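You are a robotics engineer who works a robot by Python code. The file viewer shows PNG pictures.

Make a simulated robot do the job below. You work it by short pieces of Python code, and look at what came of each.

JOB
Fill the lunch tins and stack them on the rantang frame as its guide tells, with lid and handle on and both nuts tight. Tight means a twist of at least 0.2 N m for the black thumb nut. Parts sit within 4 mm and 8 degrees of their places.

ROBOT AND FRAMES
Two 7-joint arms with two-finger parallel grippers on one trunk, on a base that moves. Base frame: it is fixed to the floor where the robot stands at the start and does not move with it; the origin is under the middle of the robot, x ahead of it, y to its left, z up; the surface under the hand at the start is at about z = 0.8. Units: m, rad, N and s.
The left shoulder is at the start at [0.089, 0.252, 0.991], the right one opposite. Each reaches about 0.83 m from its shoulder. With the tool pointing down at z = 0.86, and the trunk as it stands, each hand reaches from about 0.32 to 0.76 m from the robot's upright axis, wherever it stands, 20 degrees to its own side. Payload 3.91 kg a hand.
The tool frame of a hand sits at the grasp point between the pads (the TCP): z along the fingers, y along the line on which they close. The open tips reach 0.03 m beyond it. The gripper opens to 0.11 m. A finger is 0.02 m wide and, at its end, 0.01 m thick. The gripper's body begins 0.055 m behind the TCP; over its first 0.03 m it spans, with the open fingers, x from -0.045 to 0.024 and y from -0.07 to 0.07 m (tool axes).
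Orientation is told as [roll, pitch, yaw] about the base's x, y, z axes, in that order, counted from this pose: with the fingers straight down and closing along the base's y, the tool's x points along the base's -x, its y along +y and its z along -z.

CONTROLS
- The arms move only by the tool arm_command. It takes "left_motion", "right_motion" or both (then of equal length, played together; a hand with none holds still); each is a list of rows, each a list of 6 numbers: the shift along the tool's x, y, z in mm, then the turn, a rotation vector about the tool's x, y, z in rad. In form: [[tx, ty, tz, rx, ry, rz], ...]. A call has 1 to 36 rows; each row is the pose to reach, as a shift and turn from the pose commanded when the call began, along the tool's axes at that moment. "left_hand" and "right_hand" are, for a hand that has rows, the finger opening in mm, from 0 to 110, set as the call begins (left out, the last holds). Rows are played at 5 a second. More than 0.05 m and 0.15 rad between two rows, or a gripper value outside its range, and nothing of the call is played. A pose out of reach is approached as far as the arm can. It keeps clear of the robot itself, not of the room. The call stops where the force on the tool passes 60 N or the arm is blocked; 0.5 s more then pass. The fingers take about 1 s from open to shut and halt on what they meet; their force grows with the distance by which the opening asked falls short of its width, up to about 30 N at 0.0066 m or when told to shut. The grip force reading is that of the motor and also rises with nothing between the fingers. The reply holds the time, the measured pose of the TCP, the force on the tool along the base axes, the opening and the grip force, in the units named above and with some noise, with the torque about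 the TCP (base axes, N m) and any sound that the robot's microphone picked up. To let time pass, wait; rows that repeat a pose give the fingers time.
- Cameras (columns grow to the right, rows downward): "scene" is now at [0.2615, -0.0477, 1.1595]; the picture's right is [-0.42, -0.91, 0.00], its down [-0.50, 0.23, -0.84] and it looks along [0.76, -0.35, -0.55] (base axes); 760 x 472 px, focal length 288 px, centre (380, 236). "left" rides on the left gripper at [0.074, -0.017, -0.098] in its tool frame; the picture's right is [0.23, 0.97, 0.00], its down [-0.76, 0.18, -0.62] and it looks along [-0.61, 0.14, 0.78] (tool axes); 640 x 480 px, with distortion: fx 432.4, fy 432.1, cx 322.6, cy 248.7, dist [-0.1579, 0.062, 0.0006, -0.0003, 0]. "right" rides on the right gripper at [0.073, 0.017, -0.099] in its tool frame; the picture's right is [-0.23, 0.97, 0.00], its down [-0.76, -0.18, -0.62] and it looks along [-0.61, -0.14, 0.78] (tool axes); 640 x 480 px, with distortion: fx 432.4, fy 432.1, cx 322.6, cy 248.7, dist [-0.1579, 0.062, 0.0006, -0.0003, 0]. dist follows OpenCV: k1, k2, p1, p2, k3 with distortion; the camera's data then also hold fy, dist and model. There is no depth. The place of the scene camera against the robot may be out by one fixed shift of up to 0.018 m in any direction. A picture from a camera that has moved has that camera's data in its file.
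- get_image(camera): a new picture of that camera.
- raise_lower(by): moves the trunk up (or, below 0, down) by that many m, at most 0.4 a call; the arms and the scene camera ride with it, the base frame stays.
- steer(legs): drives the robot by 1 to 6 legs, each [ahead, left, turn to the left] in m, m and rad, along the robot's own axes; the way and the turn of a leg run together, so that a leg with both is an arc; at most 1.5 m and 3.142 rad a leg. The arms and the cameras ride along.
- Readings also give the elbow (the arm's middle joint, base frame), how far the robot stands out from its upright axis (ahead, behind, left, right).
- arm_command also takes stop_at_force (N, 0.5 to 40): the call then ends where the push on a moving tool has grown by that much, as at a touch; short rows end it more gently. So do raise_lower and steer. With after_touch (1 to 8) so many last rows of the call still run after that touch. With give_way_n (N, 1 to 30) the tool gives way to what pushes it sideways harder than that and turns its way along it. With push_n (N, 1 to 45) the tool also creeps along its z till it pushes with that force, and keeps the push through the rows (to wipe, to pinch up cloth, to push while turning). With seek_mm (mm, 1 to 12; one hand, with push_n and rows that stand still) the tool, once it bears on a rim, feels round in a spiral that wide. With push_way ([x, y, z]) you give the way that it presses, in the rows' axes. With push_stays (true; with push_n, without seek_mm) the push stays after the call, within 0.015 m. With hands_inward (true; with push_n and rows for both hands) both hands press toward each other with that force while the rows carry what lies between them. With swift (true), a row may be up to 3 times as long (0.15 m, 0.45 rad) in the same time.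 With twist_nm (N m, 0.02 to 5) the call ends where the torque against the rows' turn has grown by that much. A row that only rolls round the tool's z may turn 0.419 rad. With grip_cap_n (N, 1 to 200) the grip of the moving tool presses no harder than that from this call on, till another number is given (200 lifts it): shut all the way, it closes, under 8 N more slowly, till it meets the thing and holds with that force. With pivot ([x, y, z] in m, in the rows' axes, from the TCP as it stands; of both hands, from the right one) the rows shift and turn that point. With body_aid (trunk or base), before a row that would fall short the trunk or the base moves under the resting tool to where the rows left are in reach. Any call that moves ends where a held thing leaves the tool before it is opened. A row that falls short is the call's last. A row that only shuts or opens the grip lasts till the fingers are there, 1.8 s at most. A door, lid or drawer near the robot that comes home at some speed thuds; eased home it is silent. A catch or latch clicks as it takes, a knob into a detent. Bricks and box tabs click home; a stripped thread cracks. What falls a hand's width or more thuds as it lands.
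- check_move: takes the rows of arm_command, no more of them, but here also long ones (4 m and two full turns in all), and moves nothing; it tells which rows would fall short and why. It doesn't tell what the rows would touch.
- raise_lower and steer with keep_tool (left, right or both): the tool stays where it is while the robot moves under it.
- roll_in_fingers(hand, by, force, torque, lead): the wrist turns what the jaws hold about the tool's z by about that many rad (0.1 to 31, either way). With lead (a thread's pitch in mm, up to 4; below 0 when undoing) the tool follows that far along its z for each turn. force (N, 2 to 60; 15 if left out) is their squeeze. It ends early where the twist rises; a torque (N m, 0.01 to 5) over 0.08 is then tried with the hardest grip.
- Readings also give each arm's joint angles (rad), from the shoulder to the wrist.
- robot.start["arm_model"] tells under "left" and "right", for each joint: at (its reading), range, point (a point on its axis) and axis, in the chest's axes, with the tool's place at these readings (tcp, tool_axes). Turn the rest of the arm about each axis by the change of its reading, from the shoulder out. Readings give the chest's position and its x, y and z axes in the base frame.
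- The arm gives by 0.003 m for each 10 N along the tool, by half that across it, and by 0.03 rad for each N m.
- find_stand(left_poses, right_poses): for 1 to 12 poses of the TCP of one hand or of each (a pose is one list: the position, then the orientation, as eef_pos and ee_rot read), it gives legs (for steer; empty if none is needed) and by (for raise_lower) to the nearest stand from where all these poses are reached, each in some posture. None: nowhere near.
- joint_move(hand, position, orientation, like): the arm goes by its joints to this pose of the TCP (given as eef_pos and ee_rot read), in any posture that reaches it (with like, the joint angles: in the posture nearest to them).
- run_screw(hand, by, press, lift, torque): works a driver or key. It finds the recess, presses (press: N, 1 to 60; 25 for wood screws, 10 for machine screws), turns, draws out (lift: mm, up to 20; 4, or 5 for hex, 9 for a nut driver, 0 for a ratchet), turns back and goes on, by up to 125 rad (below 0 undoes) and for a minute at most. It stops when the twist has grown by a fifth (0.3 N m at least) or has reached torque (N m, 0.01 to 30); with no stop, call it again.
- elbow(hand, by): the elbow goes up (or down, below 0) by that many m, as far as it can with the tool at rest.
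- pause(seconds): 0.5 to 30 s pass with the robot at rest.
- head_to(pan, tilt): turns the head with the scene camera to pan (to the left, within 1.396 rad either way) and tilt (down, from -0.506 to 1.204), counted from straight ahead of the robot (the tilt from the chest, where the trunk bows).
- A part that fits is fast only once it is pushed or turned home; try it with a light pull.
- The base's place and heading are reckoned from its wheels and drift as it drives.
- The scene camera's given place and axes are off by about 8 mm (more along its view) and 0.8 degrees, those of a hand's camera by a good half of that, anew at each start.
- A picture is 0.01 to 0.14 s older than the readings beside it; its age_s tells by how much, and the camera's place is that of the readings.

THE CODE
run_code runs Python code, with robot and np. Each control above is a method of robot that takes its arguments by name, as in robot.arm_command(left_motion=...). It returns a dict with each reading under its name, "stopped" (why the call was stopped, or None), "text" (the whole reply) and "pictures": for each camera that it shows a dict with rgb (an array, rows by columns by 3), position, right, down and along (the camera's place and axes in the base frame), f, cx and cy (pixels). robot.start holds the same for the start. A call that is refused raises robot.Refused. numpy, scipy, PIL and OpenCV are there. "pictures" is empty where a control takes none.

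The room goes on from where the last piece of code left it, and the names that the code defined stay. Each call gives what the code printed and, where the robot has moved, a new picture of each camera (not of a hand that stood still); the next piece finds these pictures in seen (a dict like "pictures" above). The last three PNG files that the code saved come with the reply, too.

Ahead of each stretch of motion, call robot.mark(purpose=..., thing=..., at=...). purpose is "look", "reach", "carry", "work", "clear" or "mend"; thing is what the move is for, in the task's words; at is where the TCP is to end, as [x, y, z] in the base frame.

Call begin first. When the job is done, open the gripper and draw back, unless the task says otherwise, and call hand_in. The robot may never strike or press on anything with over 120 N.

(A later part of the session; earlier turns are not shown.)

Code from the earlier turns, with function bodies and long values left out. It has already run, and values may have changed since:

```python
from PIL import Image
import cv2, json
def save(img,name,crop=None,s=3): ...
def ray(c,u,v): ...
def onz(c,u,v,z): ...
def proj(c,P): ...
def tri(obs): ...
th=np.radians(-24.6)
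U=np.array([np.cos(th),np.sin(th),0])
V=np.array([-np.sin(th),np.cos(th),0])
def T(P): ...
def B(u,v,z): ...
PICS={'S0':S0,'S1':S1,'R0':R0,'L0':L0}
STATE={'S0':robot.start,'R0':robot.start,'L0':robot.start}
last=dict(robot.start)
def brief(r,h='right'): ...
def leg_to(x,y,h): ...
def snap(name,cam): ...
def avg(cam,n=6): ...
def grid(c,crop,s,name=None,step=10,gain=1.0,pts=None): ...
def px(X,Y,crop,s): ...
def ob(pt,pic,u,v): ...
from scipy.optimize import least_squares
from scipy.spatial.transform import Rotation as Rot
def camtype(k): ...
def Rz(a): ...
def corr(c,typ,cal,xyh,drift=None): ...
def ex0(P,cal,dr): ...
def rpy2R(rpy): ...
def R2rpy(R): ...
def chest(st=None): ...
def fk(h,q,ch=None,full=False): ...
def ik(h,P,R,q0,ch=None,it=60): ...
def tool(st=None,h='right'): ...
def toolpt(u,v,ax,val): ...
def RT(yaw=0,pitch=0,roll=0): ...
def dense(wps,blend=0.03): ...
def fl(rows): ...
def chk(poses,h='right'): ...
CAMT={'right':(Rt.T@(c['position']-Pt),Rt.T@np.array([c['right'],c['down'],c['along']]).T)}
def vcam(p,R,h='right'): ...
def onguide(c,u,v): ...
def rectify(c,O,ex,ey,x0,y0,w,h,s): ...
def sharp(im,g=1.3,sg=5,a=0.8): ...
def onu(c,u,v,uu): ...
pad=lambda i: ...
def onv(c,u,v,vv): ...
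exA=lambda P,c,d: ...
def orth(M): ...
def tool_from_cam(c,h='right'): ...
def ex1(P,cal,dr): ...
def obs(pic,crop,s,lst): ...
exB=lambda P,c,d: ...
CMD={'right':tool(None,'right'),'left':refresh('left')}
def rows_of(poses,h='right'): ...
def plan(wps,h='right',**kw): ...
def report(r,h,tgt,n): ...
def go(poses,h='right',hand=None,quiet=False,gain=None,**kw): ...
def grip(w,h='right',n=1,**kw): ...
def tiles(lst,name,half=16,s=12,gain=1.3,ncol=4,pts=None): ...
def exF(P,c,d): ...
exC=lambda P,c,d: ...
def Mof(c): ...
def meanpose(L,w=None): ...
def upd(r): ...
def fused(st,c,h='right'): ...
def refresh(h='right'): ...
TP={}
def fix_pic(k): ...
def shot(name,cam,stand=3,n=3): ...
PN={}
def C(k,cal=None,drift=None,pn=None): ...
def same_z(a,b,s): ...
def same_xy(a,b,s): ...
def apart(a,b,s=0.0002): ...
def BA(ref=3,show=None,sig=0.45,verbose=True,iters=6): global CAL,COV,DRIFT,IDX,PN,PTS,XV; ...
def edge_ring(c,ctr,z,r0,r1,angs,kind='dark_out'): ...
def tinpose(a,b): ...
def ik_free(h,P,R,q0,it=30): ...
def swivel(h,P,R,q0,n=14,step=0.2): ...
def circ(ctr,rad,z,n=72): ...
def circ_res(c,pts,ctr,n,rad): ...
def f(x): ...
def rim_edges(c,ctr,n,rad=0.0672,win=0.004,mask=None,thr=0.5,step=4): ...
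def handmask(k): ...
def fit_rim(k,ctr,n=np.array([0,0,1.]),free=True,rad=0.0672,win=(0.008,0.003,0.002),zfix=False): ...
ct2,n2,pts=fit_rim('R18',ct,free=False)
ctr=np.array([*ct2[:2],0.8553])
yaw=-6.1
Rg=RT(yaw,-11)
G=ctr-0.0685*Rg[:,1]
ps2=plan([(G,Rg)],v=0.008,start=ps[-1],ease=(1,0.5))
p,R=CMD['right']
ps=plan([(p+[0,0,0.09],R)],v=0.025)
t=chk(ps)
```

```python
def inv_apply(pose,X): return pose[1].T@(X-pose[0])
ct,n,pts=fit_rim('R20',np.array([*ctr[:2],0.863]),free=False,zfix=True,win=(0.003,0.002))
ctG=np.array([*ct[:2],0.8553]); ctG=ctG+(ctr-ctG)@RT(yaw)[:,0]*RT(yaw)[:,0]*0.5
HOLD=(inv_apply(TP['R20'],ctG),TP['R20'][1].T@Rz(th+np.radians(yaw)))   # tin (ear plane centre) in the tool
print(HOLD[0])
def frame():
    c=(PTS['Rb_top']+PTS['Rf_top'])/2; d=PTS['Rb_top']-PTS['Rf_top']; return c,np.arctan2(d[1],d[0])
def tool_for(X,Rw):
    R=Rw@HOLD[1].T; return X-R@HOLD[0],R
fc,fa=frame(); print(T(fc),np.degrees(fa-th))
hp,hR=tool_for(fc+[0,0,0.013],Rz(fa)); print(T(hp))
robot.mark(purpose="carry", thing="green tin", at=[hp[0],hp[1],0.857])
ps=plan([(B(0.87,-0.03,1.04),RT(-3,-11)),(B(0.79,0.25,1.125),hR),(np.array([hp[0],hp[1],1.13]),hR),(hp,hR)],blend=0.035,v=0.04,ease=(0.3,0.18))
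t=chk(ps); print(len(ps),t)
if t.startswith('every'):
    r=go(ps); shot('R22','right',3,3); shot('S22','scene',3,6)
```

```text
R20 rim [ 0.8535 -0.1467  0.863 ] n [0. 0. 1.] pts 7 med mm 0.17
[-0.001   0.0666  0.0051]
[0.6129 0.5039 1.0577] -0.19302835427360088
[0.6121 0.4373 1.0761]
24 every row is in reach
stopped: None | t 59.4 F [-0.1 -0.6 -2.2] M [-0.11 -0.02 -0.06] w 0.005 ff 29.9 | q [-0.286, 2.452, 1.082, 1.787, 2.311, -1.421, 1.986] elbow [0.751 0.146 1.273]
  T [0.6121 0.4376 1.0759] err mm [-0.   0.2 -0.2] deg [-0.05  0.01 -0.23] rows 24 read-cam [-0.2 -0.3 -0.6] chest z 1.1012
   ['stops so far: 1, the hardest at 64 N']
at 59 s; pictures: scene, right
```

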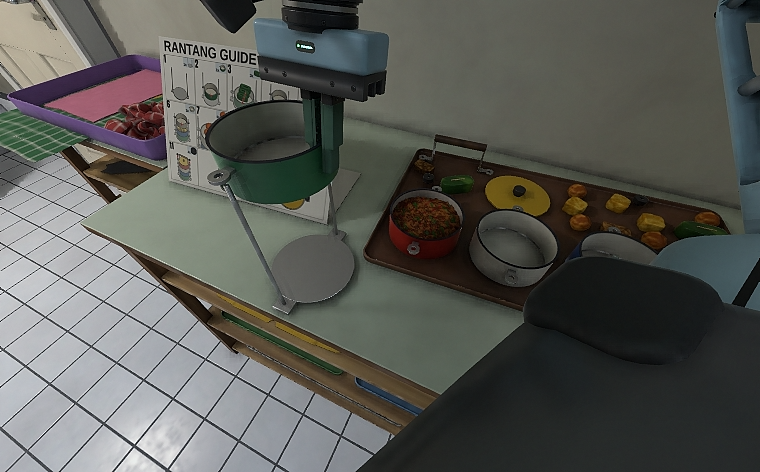

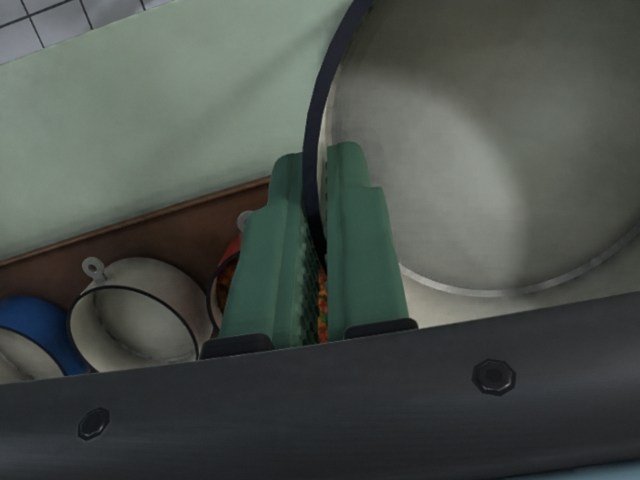

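```python
def track(kref,knew,uv,half=7,srch=5):
    a=cv2.cvtColor(PICS[kref]['rgb'],cv2.COLOR_RGB2GRAY).astype(np.float32); b=cv2.cvtColor(PICS[knew]['rgb'],cv2.COLOR_RGB2GRAY).astype(np.float32)
    a=cv2.GaussianBlur(a,(0,0),0.8); b=cv2.GaussianBlur(b,(0,0),0.8)
    x,y=int(round(uv[0])),int(round(uv[1])); H,W=a.shape
    if x-half-srch<0 or y-half-srch<0 or x+half+srch>=W or y+half+srch>=H: return None
    t=a[y-half:y+half+1,x-half:x+half+1]; s=b[y-half-srch:y+half+srch+1,x-half-srch:x+half+srch+1]
    m=cv2.matchTemplate(s,t,cv2.TM_CCOEFF_NORMED); j,i=np.unravel_index(m.argmax(),m.shape)
    if m.max()<0.9 or i in(0,2*srch) or j in(0,2*srch): return None
    try:
        Wm=np.array([[1,0,i],[0,1,j]],np.float32)
        cc,Wm=cv2.findTransformECC(t,s,Wm,cv2.MOTION_TRANSLATION,(3,40,1e-5),None,1)
    except cv2.error: return None
    return np.array(uv)+Wm[:,2]-srch
def register(knew,kref='S14',extra=[]):
    cr=C(kref); X=[PTS[n] for n in ['g_tl','g_tr','g_br','g_bl','fa_c','x_a','x_b','p1','g_foot','hhole_l','hhole_r','nut1','nut2','knob','red_ear','white_ear','Rf_foot','Rb_foot','Rf_top']]
    X+=[onz(cr,81,223.5,0.803),onz(cr,365,257,0.818),onz(cr,420,149,0.818),onz(cr,190,390,0.0),onz(cr,100,330,0.0),onz(cr,60,400,0.0),onz(cr,8,96,0.87)]+extra
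    good=[]
    for x in X:
        uv=track(kref,knew,proj(cr,x)[0])
        if uv is not None: good.append((x,uv))
    X=np.array([g[0] for g in good]); uv=np.array([g[1] for g in good]); sg=np.array([.0008]*3+[.0015]*3)
    s=least_squares(lambda n:np.concatenate([((proj(C(knew,pn=n),X)-uv)/0.15).ravel(),n/sg]),np.zeros(6),x_scale=0.001,loss='soft_l1')
    PN[knew]=s.x; print(knew,'registered on',len(X),'pn',(s.x*1000).round(1),'med px',np.median(np.abs(s.fun[:-6])*0.15).round(2))
register('S22')
def ring(ctr,R,rad,n=48): return [ctr+rad*(np.cos(a)*R[:,0]+np.sin(a)*R[:,1]) for a in np.arange(n)*2*np.pi/n]
def held(k=None):
    p,R=TP[k] if k else tool(); return p+R@HOLD[0],R@HOLD[1]
hc,hRw=held('R22'); ef=hc-0.086*hRw[:,0]; eb=hc+0.086*hRw[:,0]
print('open loop front',1000*T(ef-PTS['Rf_top']),'back',1000*T(eb-PTS['Rb_top']))
c=C('S22')
grid(c,(195,90,350,210),9,'a.png',gain=2.0,pts=proj(c,ring(hc+0.0077*hRw[:,2],hRw,0.0672)+[ef,PTS['Rf_top']]))
grid(c,(200,160,245,200),26,'b.png',gain=1.8,step=5,pts=proj(c,ring(ef,hRw,0.0105,16)+ring(ef,hRw,0.00425,8)+[ef,PTS['Rf_top']]));
```

```text
S22 registered on 17 pn [-0.3 -0.5 -0.3  0.6  1.1 -0.1] med px 0.06
open loop front [ 0.343   0.5574 12.6898] back [ 0.1663 -0.139  12.8492]
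at 59 s; pictures: a.png, b.png
```

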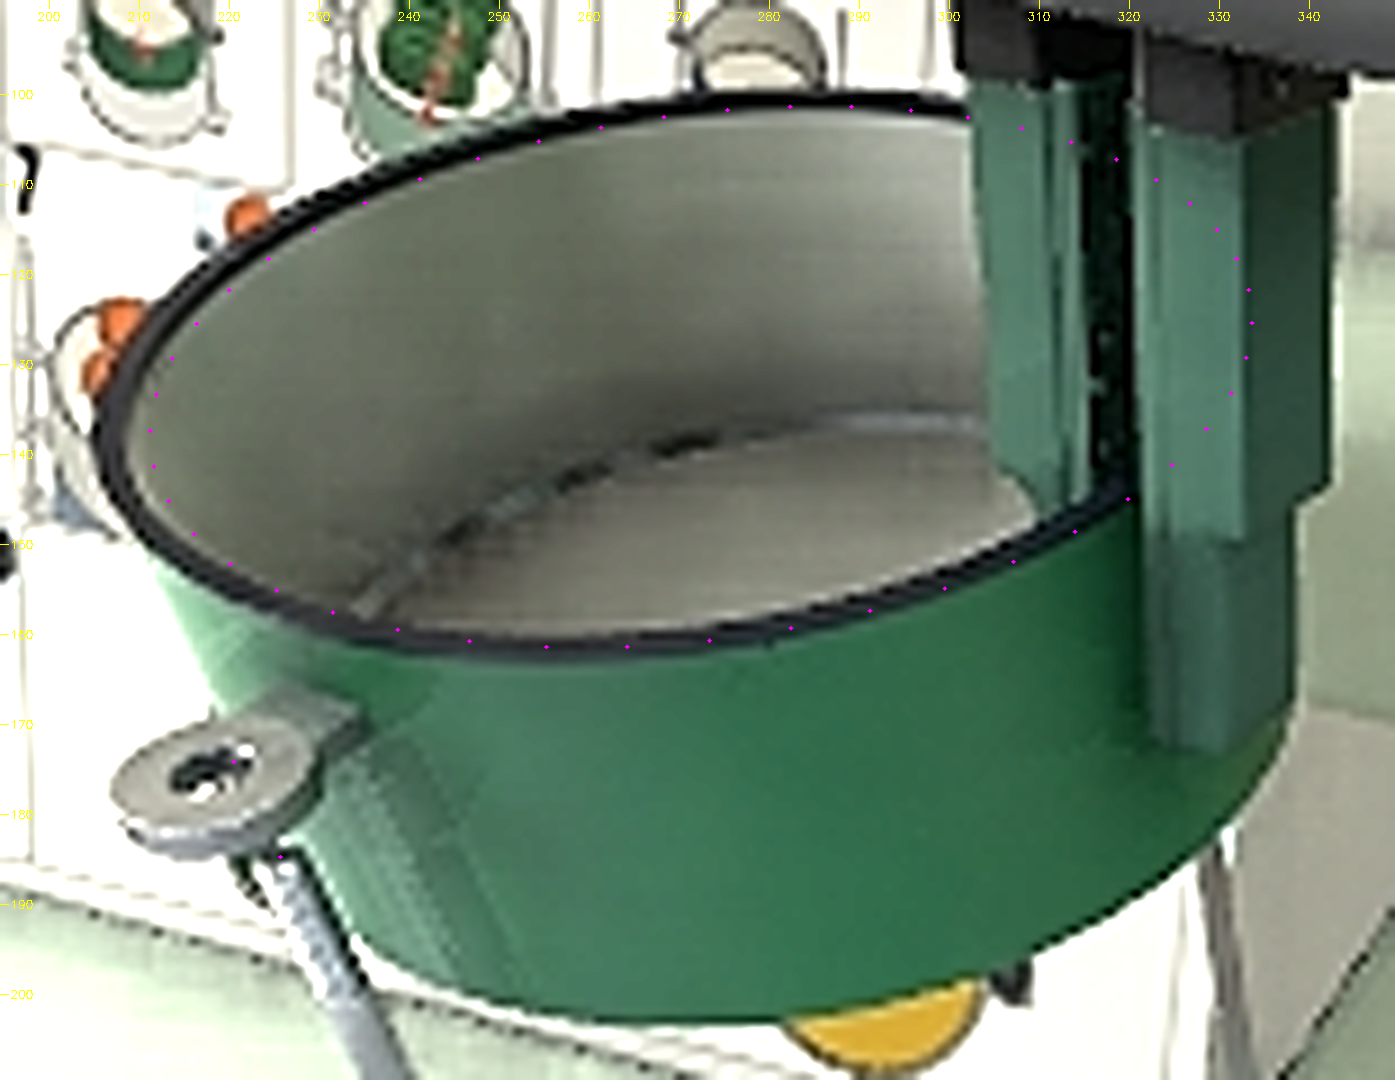

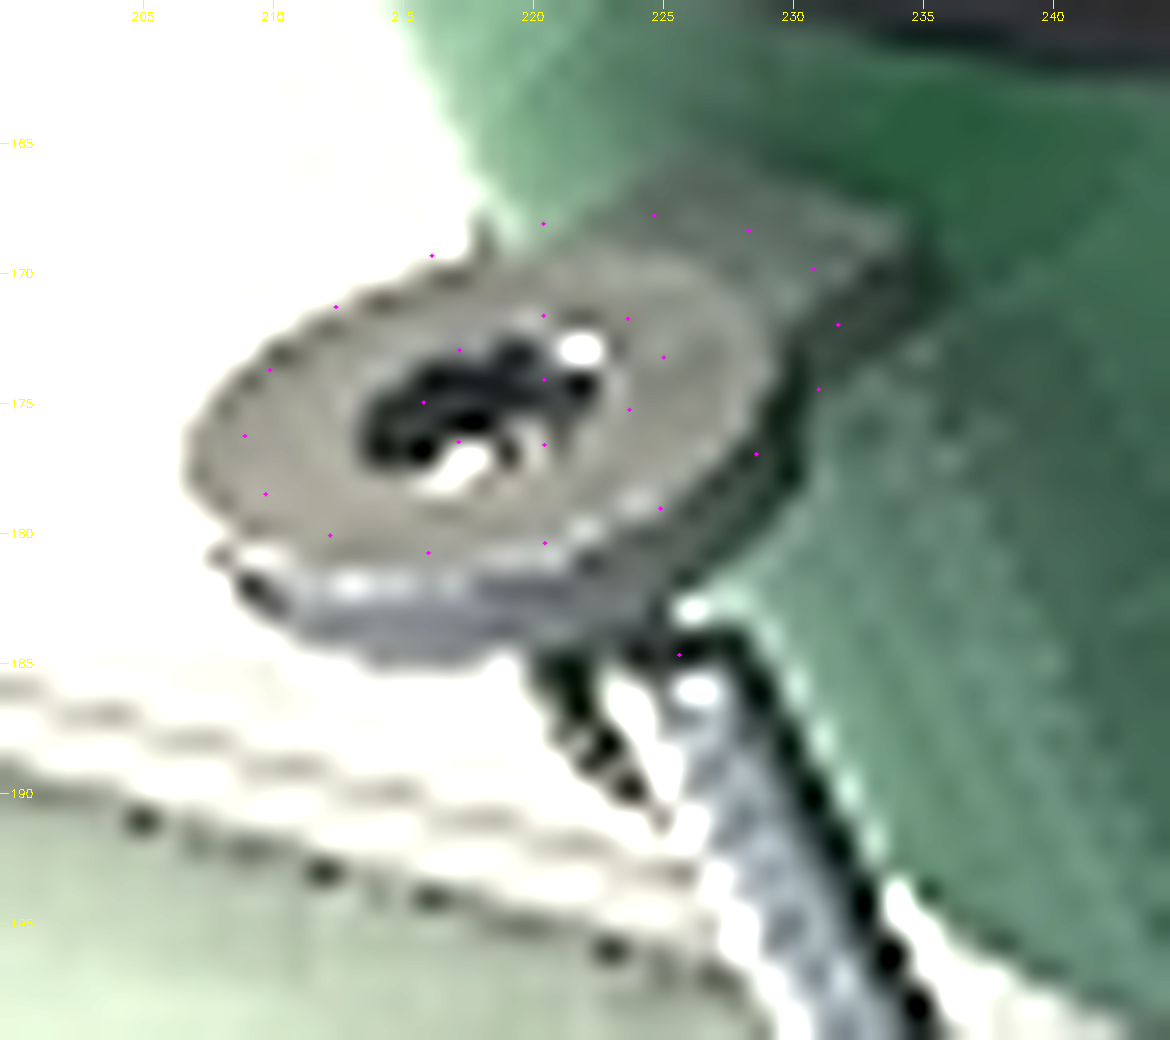

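```python
def band_pts(c,ctr,Rw,rad,angs,win=3.5):
    """centre of the dark rim band, searched along the image normal"""
    img=c['rgb'].astype(np.float32).max(2); out=[]
    for a in np.radians(angs):
        f=lambda a:proj(c,ctr+rad*(np.cos(a)*Rw[:,0]+np.sin(a)*Rw[:,1]))[0]
        p=f(a); t=f(a+0.01)-f(a-0.01); t/=np.linalg.norm(t); nn=np.array([t[1],-t[0]])
        s=np.arange(-win-2,win+2.01,0.1); pr=0
        for o in [-1,0,1]:
            uv=(p+o*t+s[:,None]*nn).astype(np.float32); pr=pr+cv2.remap(img,uv[None,:,0],uv[None,:,1],cv2.INTER_LINEAR)[0]/3
        m=np.abs(s)<=win; i=np.where(m)[0][np.argmin(pr[m])]
        lo=pr[i]; L=pr[max(0,i-35):i+1].max(); Rr=pr[i:i+35].max()
        if min(L,Rr)-lo<10: continue
        a_=i
        while a_>0 and pr[a_]<(lo+L)/2: a_-=1
        b_=i
        while b_<len(s)-1 and pr[b_]<(lo+Rr)/2: b_+=1
        if 1.0<(b_-a_)*0.1<5: out.append((p+nn*(s[a_]+s[b_])/2,a))
    return out
def band_res(c,pts,ctr,Rw,rad):
    out=[]
    A=np.array([a for p,a in pts]); P=np.array([p for p,a in pts])
    f=lambda a:proj(c,ctr+rad*(np.cos(a)[:,None]*Rw[:,0]+np.sin(a)[:,None]*Rw[:,1]))
    for _ in range(2):
        t=(f(A+0.005)-f(A-0.005))/0.01; A=A+((P-f(A))*t).sum(1)/(t*t).sum(1)
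    t=f(A+0.005)-f(A-0.005); t/=np.linalg.norm(t,axis=1)[:,None]; d=P-f(A)
    return d[:,0]*t[:,1]-d[:,1]*t[:,0]
for k in ['S11','S14','S10']:
  for nm in ['white','red']:
    ct_,yw=tinpose(nm+'_ear',nm+'_ear2'); Rw=Rz(th+np.radians(yw)); c=C(k)
    pts=band_pts(c,ct_+[0,0,0.009],Rw,0.0688,np.arange(0,360,6))
    s=least_squares(lambda x:band_res(c,pts,ct_+[0,0,x[1]],Rw,x[0]),[0.0688,0.009],loss='cauchy',f_scale=0.3,x_scale=0.001)
    print(k,nm,len(pts),s.x,np.median(np.abs(s.fun)).round(2))
```

```text
S11 white 56 [0.0684 0.0097] 0.07
S11 red 38 [0.0679 0.0095] 0.13
S14 white 56 [0.0684 0.0104] 0.07
S14 red 47 [0.0678 0.0102] 0.15
S10 white 52 [0.0685 0.0099] 0.05
S10 red 45 [0.0681 0.0096] 0.16
at 59 s; pictures: none, as the robot has not moved
```

```python
RB,ZB=0.0684,0.0100
def fit_held(ks,kr,ear_px,angs=None,prior=(0.0015,0.0015,0.0008),name='a.png',tilt=0.02):
    c=C(ks); hc,hRw=held(kr)
    angs=np.arange(-5,245,5) if angs is None else angs
    def un(x): return hc+x[0]*U+x[1]*V+[0,0,x[2]],Rot.from_rotvec(x[3]*U+x[4]*V+[0,0,x[5]]).as_matrix()@hRw
    x=np.zeros(6)
    for it in range(2):
        ct,Rw=un(x); pts=band_pts(c,ct+ZB*Rw[:,2],Rw,RB,angs,win=4 if it==0 else 2)
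        def f(x):
            ct,Rw=un(x)
            return np.concatenate([band_res(c,pts,ct+ZB*Rw[:,2],Rw,RB)/0.4,(proj(c,ct-0.086*Rw[:,0])[0]-ear_px)/0.25,x/np.array([*prior,tilt,tilt,0.015])])
        s=least_squares(f,x,loss='soft_l1',x_scale=0.001); x=s.x
    ct,Rw=un(x); ef=ct-0.086*Rw[:,0]; eb=ct+0.086*Rw[:,0]
    print('shift mm',(1000*x[:3]).round(1),'rot deg',np.degrees(x[3:]).round(2),'pts',len(pts),'res',np.median(np.abs(s.fun[:len(pts)])*0.4).round(2),(s.fun[len(pts):len(pts)+2]*0.25).round(2),'tilt',T(Rw[:,2]))
    print('front ear-rod',(1000*T(ef-PTS['Rf_top'])).round(1),'back',(1000*T(eb-PTS['Rb_top'])).round(1))
    if name: grid(c,(195,90,350,210),7,name,gain=2.0,pts=list(proj(c,ring(ct+ZB*Rw[:,2],Rw,RB)+[ef,PTS['Rf_top']])))
    return ct,Rw
ct,Rw=fit_held('S22','R22',(218.0,175.3))
ct,Rw=fit_held('S22','R22',(218.0,175.3),prior=(0.01,0.01,0.01),name=None)
ct,Rw=fit_held('S22','R22',(218.0,175.3),prior=(0.0015,0.0015,0.0001),name=None)
```

```text
shift mm [-3.   0.3 -0.4] rot deg [-0.4   0.2  -0.02] pts 48 res 0.09 [-0.08  0.5 ] tilt [0.0036 0.0078 1.    ]
front ear-rod [-2.7  0.9 12.6] back [-2.8  0.1 12.1]
shift mm [-2.8  0.6 -0.6] rot deg [-0.39  0.17 -0.03] pts 48 res 0.1 [-0.08  0.49] tilt [0.003  0.0076 1.    ]
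front ear-rod [-2.4  1.2 12.3] back [-2.6  0.5 12. ]
shift mm [-3.4 -0.3 -0. ] rot deg [-0.46  0.22 -0.01] pts 47 res 0.08 [-0.08  0.54] tilt [0.004  0.0089 1.    ]
front ear-rod [-3.1  0.2 13. ] back [-3.3 -0.5 12.5]
at 59 s; pictures: a.png
```

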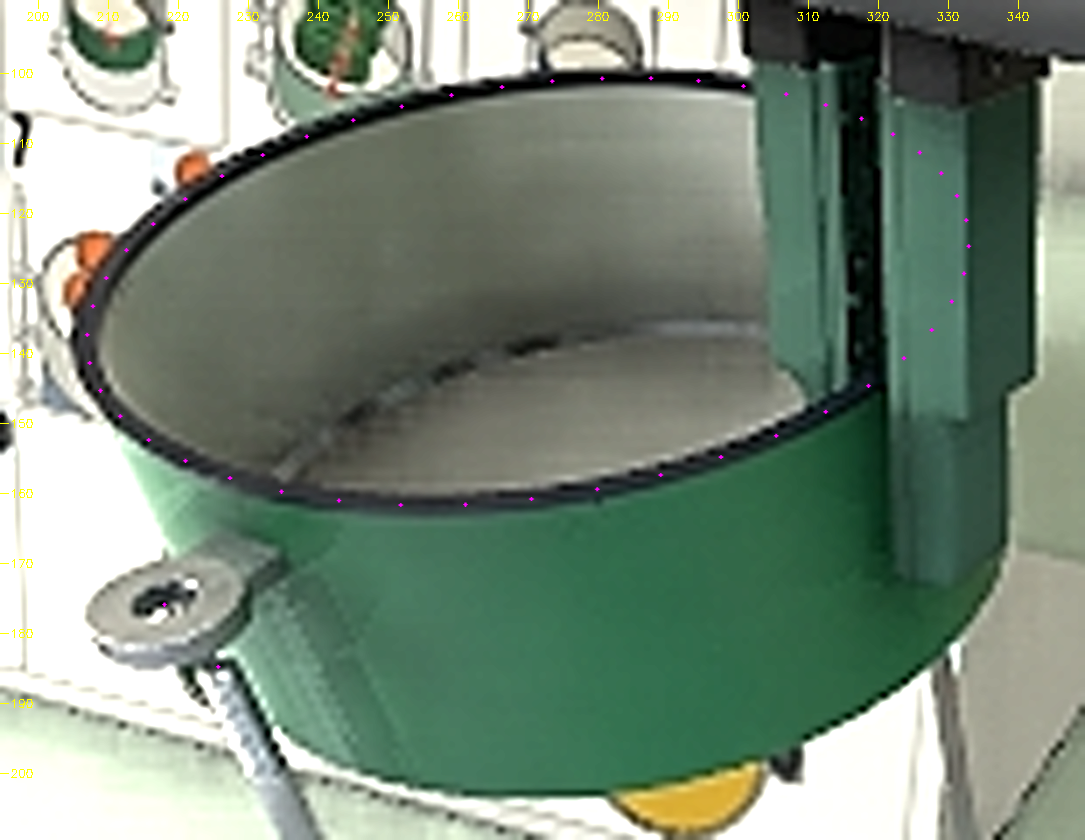

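```python
def rehold(ct,Rw,k):
    global HOLD
    HOLD=(inv_apply(TP[k],ct),TP[k][1].T@Rw)
def correct(ct,Rw,dz_to,dx=np.zeros(3),level=False):
    """commanded tool pose that brings the held part (now at ct,Rw) over the rods, its ear plane dz_to above their tops"""
    fc,fa=frame(); ya=np.arctan2(Rw[1,0],Rw[0,0]); dR=Rz(fa)@Rw.T if level else Rz(fa-ya)
    p,R=CMD['right']; return fc+dx+[0,0,dz_to]+dR@(p-ct),dR@R
ct,Rw=fit_held('S22','R22',(218.0,175.3),prior=(0.003,0.003,0.001),name=None); rehold(ct,Rw,'R22')
tg=correct(ct,Rw,0.0055)
r=go(plan([tg],v=0.004,ease=(1,1)),stop_at_force=4); shot('R23','right',3,2); shot('S23','scene',3,6); register('S23')
hc,hRw=held('R23'); ef=hc-0.086*hRw[:,0]; c=C('S23')
print(proj(c,ef),track('S22','S23',(218.0,175.3),half=5,srch=12))
grid(c,(200,160,245,200),22,'b.png',gain=1.6,step=5,pts=proj(c,ring(ef,hRw,0.0105,16)+[ef,PTS['Rf_top']]));
```

```text
shift mm [-3.1  0.2 -0.4] rot deg [-0.4   0.21 -0.02] pts 48 res 0.08 [-0.08  0.5 ] tilt [0.0038 0.0078 1.    ]
front ear-rod [-2.7  0.8 12.6] back [-2.9  0.  12.2]
stopped: None | t 60.2 F [ 0.6  0.5 -1. ] M [-0.13 -0.    0.  ] w 0.005 ff 30.1 | q [-0.295, 2.447, 1.075, 1.794, 2.3, -1.414, 1.972] elbow [0.754 0.147 1.268]
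  T [0.6153 0.4374 1.0696] err mm [0.2 0.4 0.5] deg [-0.15  0.03  0.13] rows 2 read-cam [-0.9  0.2  0.3] chest z 1.1012
   ['stops so far: 1, the hardest at 64 N']
S23 registered on 19 pn [-0.2 -0.7 -0.3  0.3  1.  -0. ] med px 0.07
[[223.2157 179.8963]] None
at 60 s; pictures: scene, right, b.png
```

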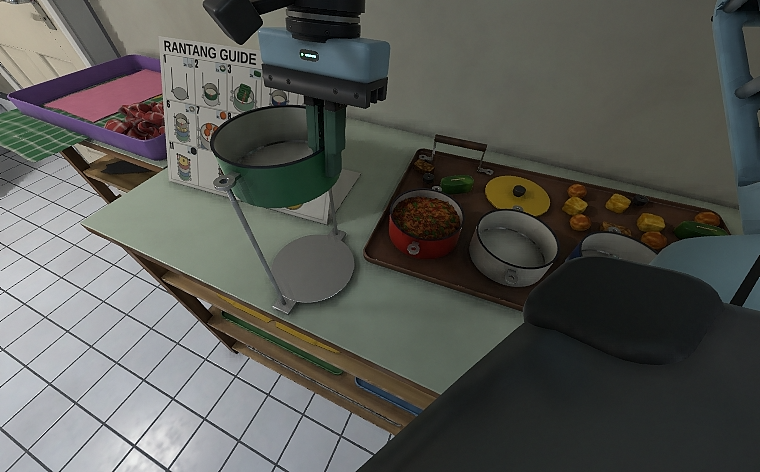

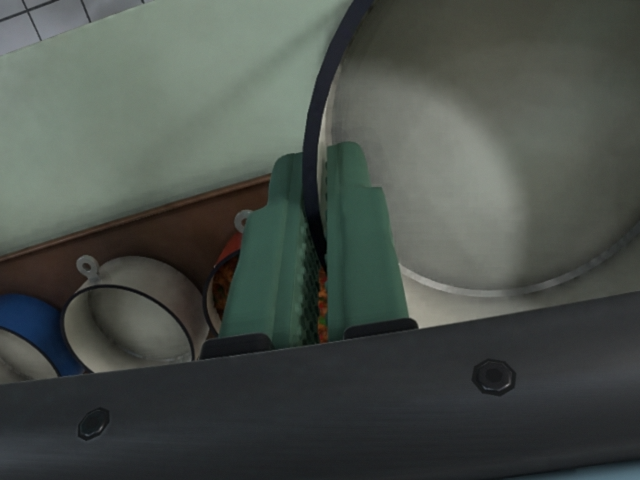

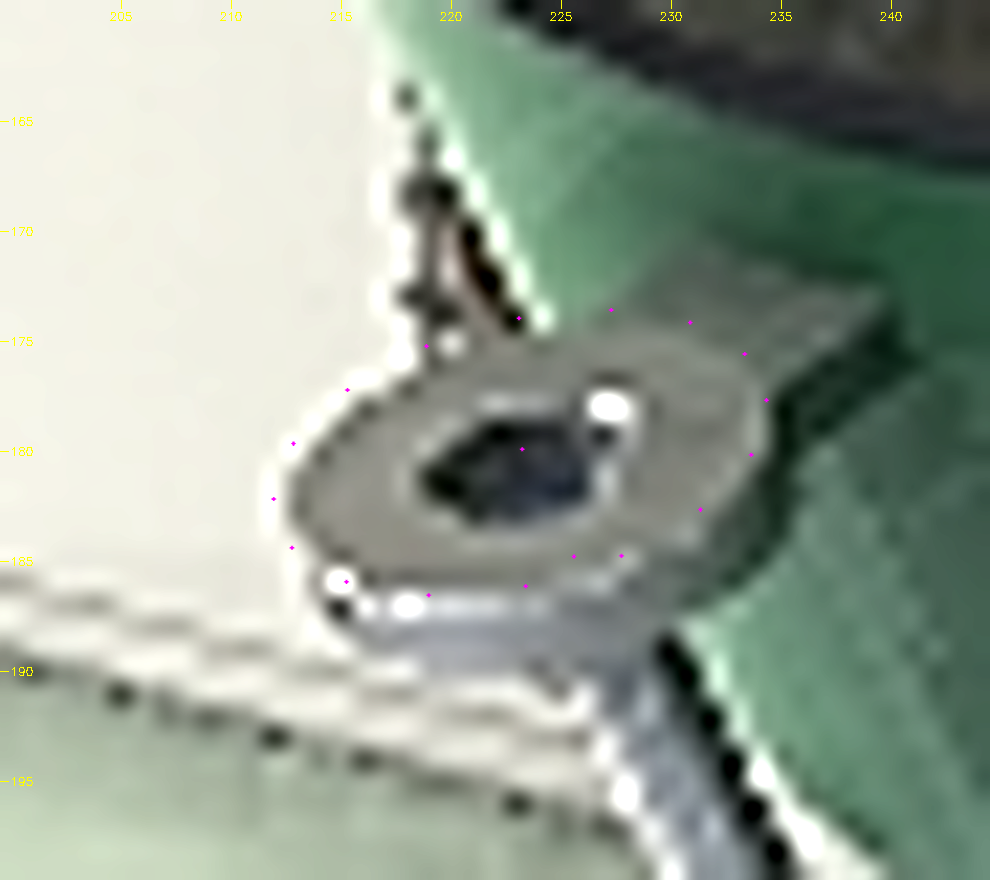

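```python
ct,Rw=fit_held('S23','R23',(223.4,180.6),prior=(0.002,0.002,0.001),name=None)
robot.mark(purpose="carry", thing="green tin", at=[*CMD['right'][0][:2],0.857])
p,R=CMD['right']
r=go(plan([(p-[0,0,0.02],R)],v=0.003,ease=(1,1)),stop_at_force=4); shot('S24','scene',3,3)
grid(PICS['S24'],(195,95,355,235),7,'b.png',gain=1.8);
```

```text
shift mm [-1.  -0.9 -0.4] rot deg [-0.05  0.02  0.01] pts 48 res 0.1 [-0.08  0.42] tilt [0.0045 0.0109 0.9999]
front ear-rod [-1.1 -1.1  5.9] back [-1.3 -0.3  5.3]
stopped: None | t 62.0 F [-0.3  0.3 -1.3] M [-0.12 -0.01  0.  ] w 0.005 ff 29.6 | q [-0.318, 2.442, 1.052, 1.824, 2.274, -1.367, 1.979] elbow [0.756 0.146 1.261]
  T [0.6152 0.4371 1.049 ] err mm [-0.   0.1 -0.1] deg [-0.16  0.07  0.11] rows 7 read-cam [-0.1  0.1 -0.1] chest z 1.1012
   ['stops so far: 1, the hardest at 64 N']
at 62 s; pictures: scene, right, b.png
```

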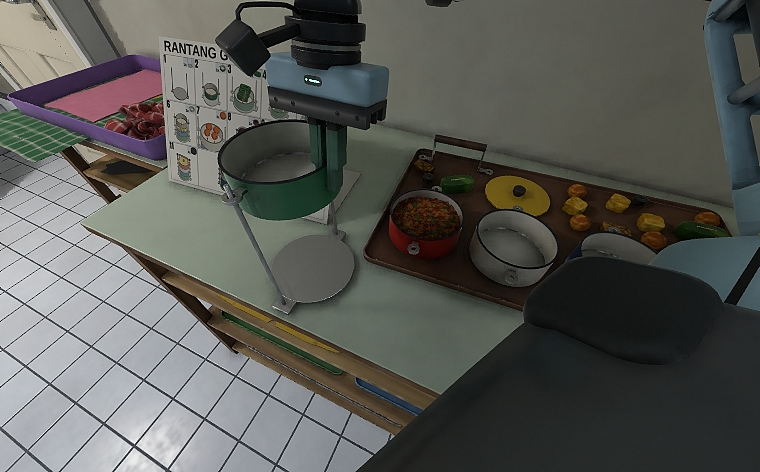

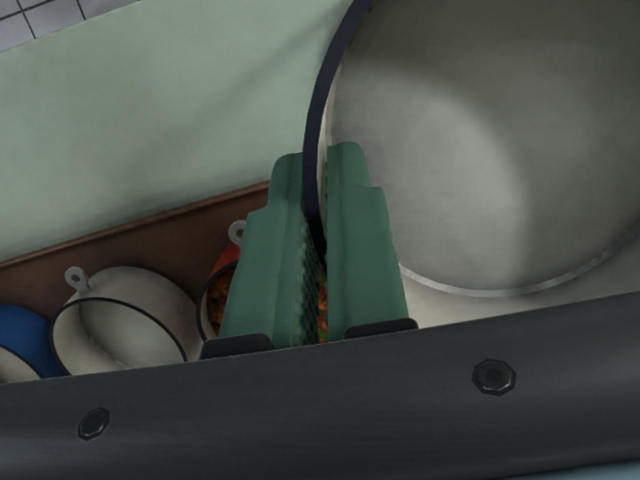

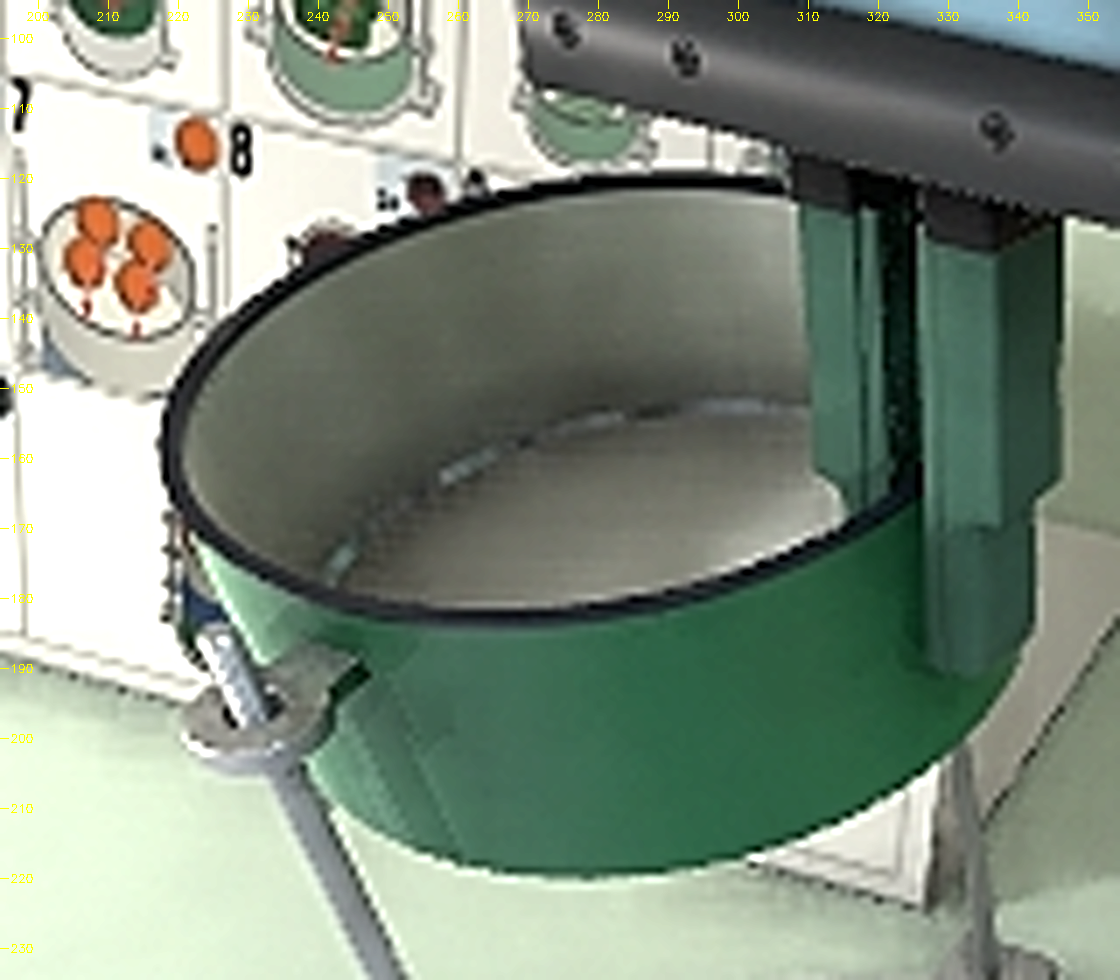

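```python
INS=CMD['right']; 
p,R=CMD['right']
ps=plan([(np.array([p[0],p[1],0.905]),R)],v=0.012,ease=(1,1)); print(chk(ps))
r=go(ps,stop_at_force=6,gain=0); shot('S25','scene',3,3)
grid(PICS['S25'],(200,0,520,320),4,'b.png',gain=1.8,step=20,pts=proj(C('S25'),[PTS['Rb_top'],PTS['Rf_top']]));
```

```text
every row is in reach
stopped: None | t 68.1 F [-0.1 -0.4 -1.1] M [-0.14 -0.01  0.01] w 0.005 ff 29.7 | q [-0.545, 2.449, 0.925, 1.925, 2.039, -1.075, 2.028] elbow [0.774 0.178 1.205]
  T [0.6139 0.437  0.905 ] err mm [-1.3 -0.  -0. ] deg [-0.2   0.04  0.1 ] rows 13 read-cam [ 0.6 -0.5 -0.6] chest z 1.1026
   ['stops so far: 1, the hardest at 64 N']
at 68 s; pictures: scene, right, b.png
```

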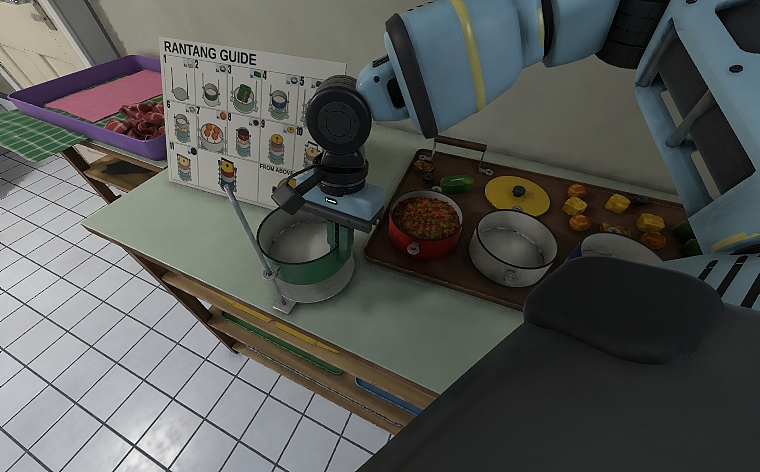

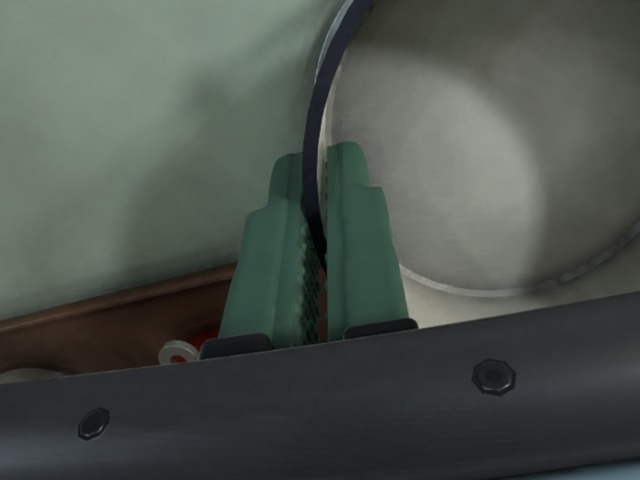

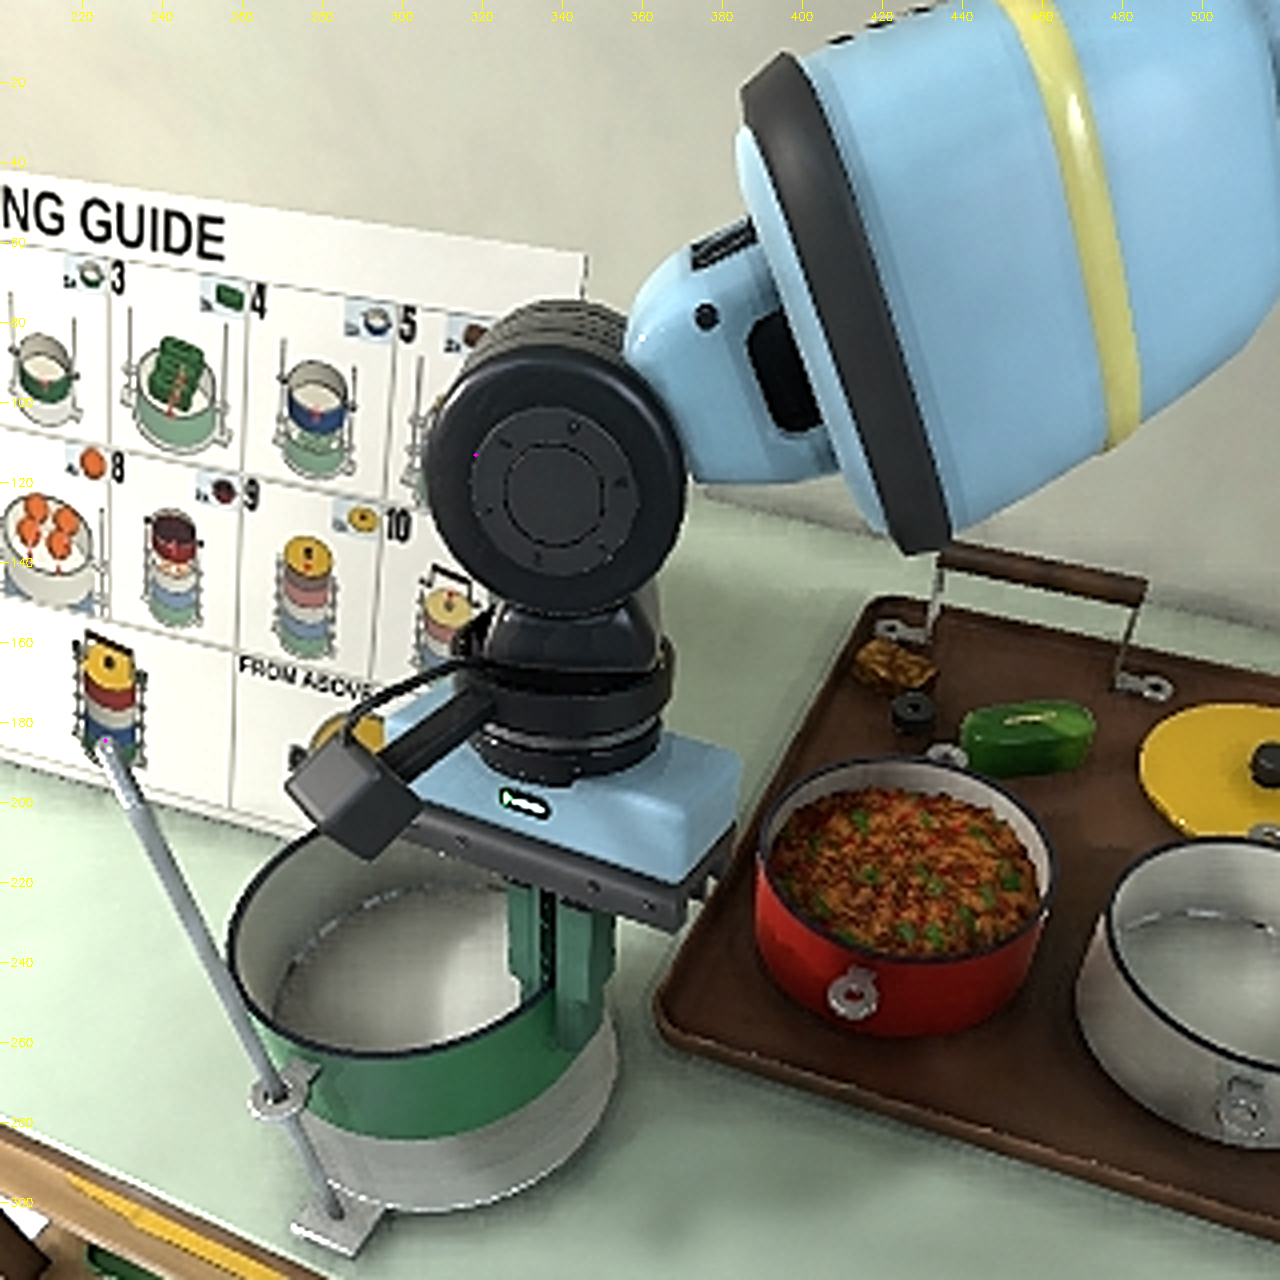

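```python
register('S25'); c=C('S25')
p,R,pts,axs=fk('right',last['right_joint angles'],None,True)
W=pts[5]; a6=axs[5]; a5=axs[4]
print('wrist',T(W),'a6',T(a6),'a5',T(a5),'in tool',R.T@(W-p), 'p5',T(pts[4]),'elbow',T(pts[3]))
def on_axis(c,u,v,P0,a):
    o,d=ray(c,u,v); A=np.array([a,-d]).T; t=np.linalg.lstsq(A,o-P0,rcond=None)[0]; return t[0],np.linalg.norm(P0+a*t[0]-o-d*t[1])
print('cap',on_axis(c,338,122,W,a6))
for uv in [(305.5,116),(371,118)]: print('housing r',on_axis(c,*uv,W,a6))
for uv in [(396,13),(430,138),(470,122),(450,0),(510,90),(375,120),(357,80),(372,57)]: print('forearm',uv,on_axis(c,*uv,W,a5))
zt=R[:,2]
for uv in [(322,152),(363,155),(368,172),(318,186),(365,187)]: print('flange',uv,on_axis(c,*uv,p,zt))
def cyl(P0,a,s,r,n=24):
    e1=np.cross(a,[0,0,1.]); e1/=np.linalg.norm(e1); e2=np.cross(a,e1)
    return [P0+a*s+r*(np.cos(t)*e1+np.sin(t)*e2) for t in np.arange(n)*2*np.pi/n]
sg=np.sign((c['position']-W)@a6)
cm=R@CAMT['right'][1]; cc=p+R@CAMT['right'][0]
box=[cc+cm@np.array([x,y,z]) for x in [-0.0165,0.0165] for y in [-0.0165,0.0165] for z in [0,-0.026]]
grid(c,(250,0,520,240),5,'a.png',gain=2.2,step=20,pts=proj(c,cyl(W,a6,sg*0.04,0.036)+cyl(W,a6,-sg*0.04,0.036)+box));
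```

```text
S25 registered on 18 pn [ 0.1 -0.1 -0.3  1.1  0.7 -0.1] med px 0.05
wrist [0.651  0.4371 1.0918] a6 [ 0.8824  0.4343 -0.1812] a5 [-0.4697  0.7892 -0.3956] in tool [ 0.    0.   -0.19] p5 [0.7491 0.2722 1.1744] elbow [0.7721 0.1772 1.206 ]
cap (np.float64(-0.029579637967373427), np.float64(0.0005862076849263437))
housing r (np.float64(-0.07272439111810682), np.float64(0.030450400706869666))
housing r (np.float64(-0.016763052043915296), np.float64(0.034104468410839466))
forearm (396, 13) (np.float64(-0.09048028759623442), np.float64(0.0592305031022697))
forearm (430, 138) (np.float64(-0.08345215226923904), np.float64(0.06230444162790711))
forearm (470, 122) (np.float64(-0.12835257837448083), np.float64(0.06320441331142891))
forearm (450, 0) (np.float64(-0.14039377270275633), np.float64(0.04819385018435736))
forearm (510, 90) (np.float64(-0.175191272737619), np.float64(0.04918700753172869))
forearm (375, 120) (np.float64(-0.033376556763296664), np.float64(0.020811176962234883))
forearm (357, 80) (np.float64(-0.031662259242486133), np.float64(0.023218299129807933))
forearm (372, 57) (np.float64(-0.054952122077204), np.float64(0.03585928875211449))
flange (322, 152) (np.float64(-0.1451594984173507), np.float64(0.022236134234813753))
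flange (363, 155) (np.float64(-0.14391574932652626), np.float64(0.027584779350512654))
flange (368, 172) (np.float64(-0.12207756044227687), np.float64(0.03514954699755585))
flange (318, 186) (np.float64(-0.09930014946834073), np.float64(0.028945291981838487))
flange (365, 187) (np.float64(-0.1000922281346122), np.float64(0.032538050010037865))
at 68 s; pictures: a.png
```

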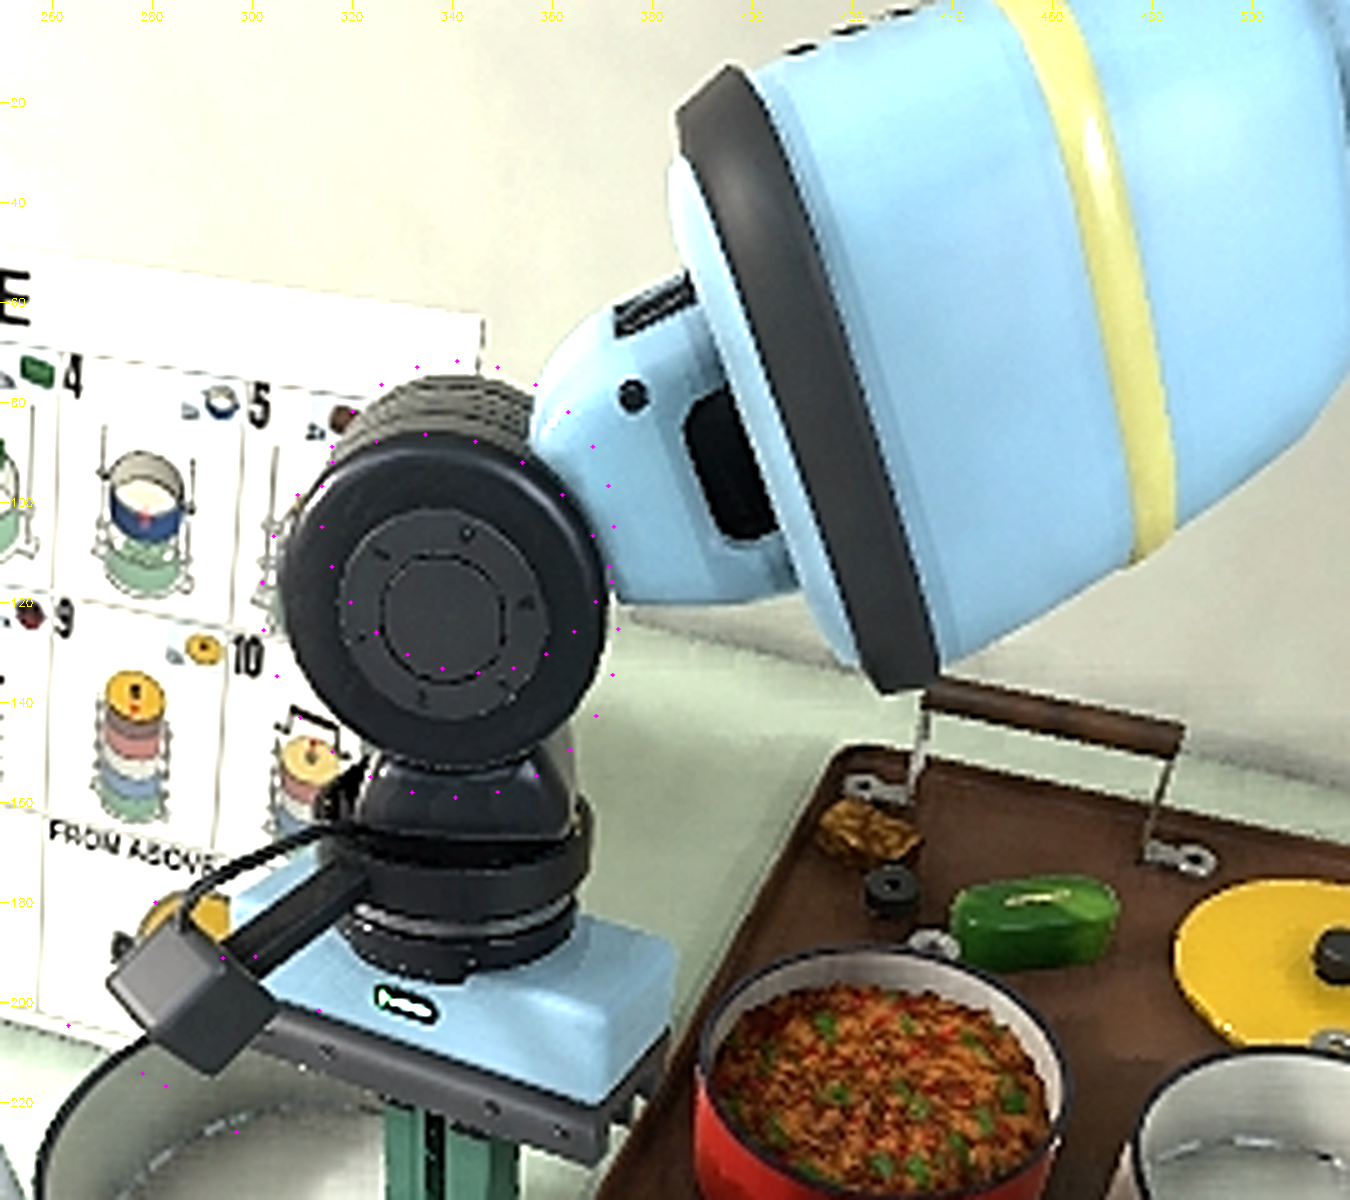

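```python
p,R=CMD['right']
ps=plan([(np.array([p[0],p[1],0.85]),R)],v=0.005,ease=(1,1)); print(chk(ps))
r=go(ps,stop_at_force=5,gain=0); shot('S26','scene',3,3); shot('R26','right',3,2)
print(T(held()[0]))
obs_=[]
A=np.zeros((3,3));b=np.zeros(3)
for k,kr,uv in [('S3','R3',(419,20)),('S12','R12',(358,54)),('S13','R13',(358,69)),('S25',None,(288,199))]:
    p_,R_=TP[kr] if kr else tool(STATE[k]); o,d=ray(C(k),*uv); o=R_.T@(o-p_); d=R_.T@d; M=np.eye(3)-np.outer(d,d); A+=M; b+=M@o; obs_.append((o,d))
X=np.linalg.solve(A,b); print('camera housing centre',X,[np.linalg.norm(np.cross(X-o,d)).round(4) for o,d in obs_], CAMT['right'][1].T@(X-CAMT['right'][0]))
grid(PICS['S26'],(240,170,400,330),7,'b.png',gain=1.8);
```

```text
every row is in reach
stopped: stopped in row 11 (right hand): the force on the tool changed by as much as was asked; the commanded pose now lies on the row's line, as far along as the tool got | t 70.9 F [ 0.8 -0.4  0.7] M [-0.08  0.01 -0.04] w 0.005 ff 30.3 | q [-0.644, 2.443, 0.937, 1.923, 1.937, -1.026, 2.061] elbow [0.778 0.185 1.178]
  T [0.6143 0.4373 0.8643] err mm [-0.9  0.3 14.3] deg [ 0.31 -0.07  0.07] rows 12 read-cam [ 0.5 -0.6  0. ] chest z 1.1001
   ['stops so far: 1, the hardest at 64 N']
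[0.6117 0.5041 0.8588]
camera housing centre [ 0.0819  0.0167 -0.1135] [np.float64(0.0026), np.float64(0.0009), np.float64(0.0006), np.float64(0.0013)] [-0.0019  0.0025 -0.017 ]
at 71 s; pictures: scene, right, b.png
```

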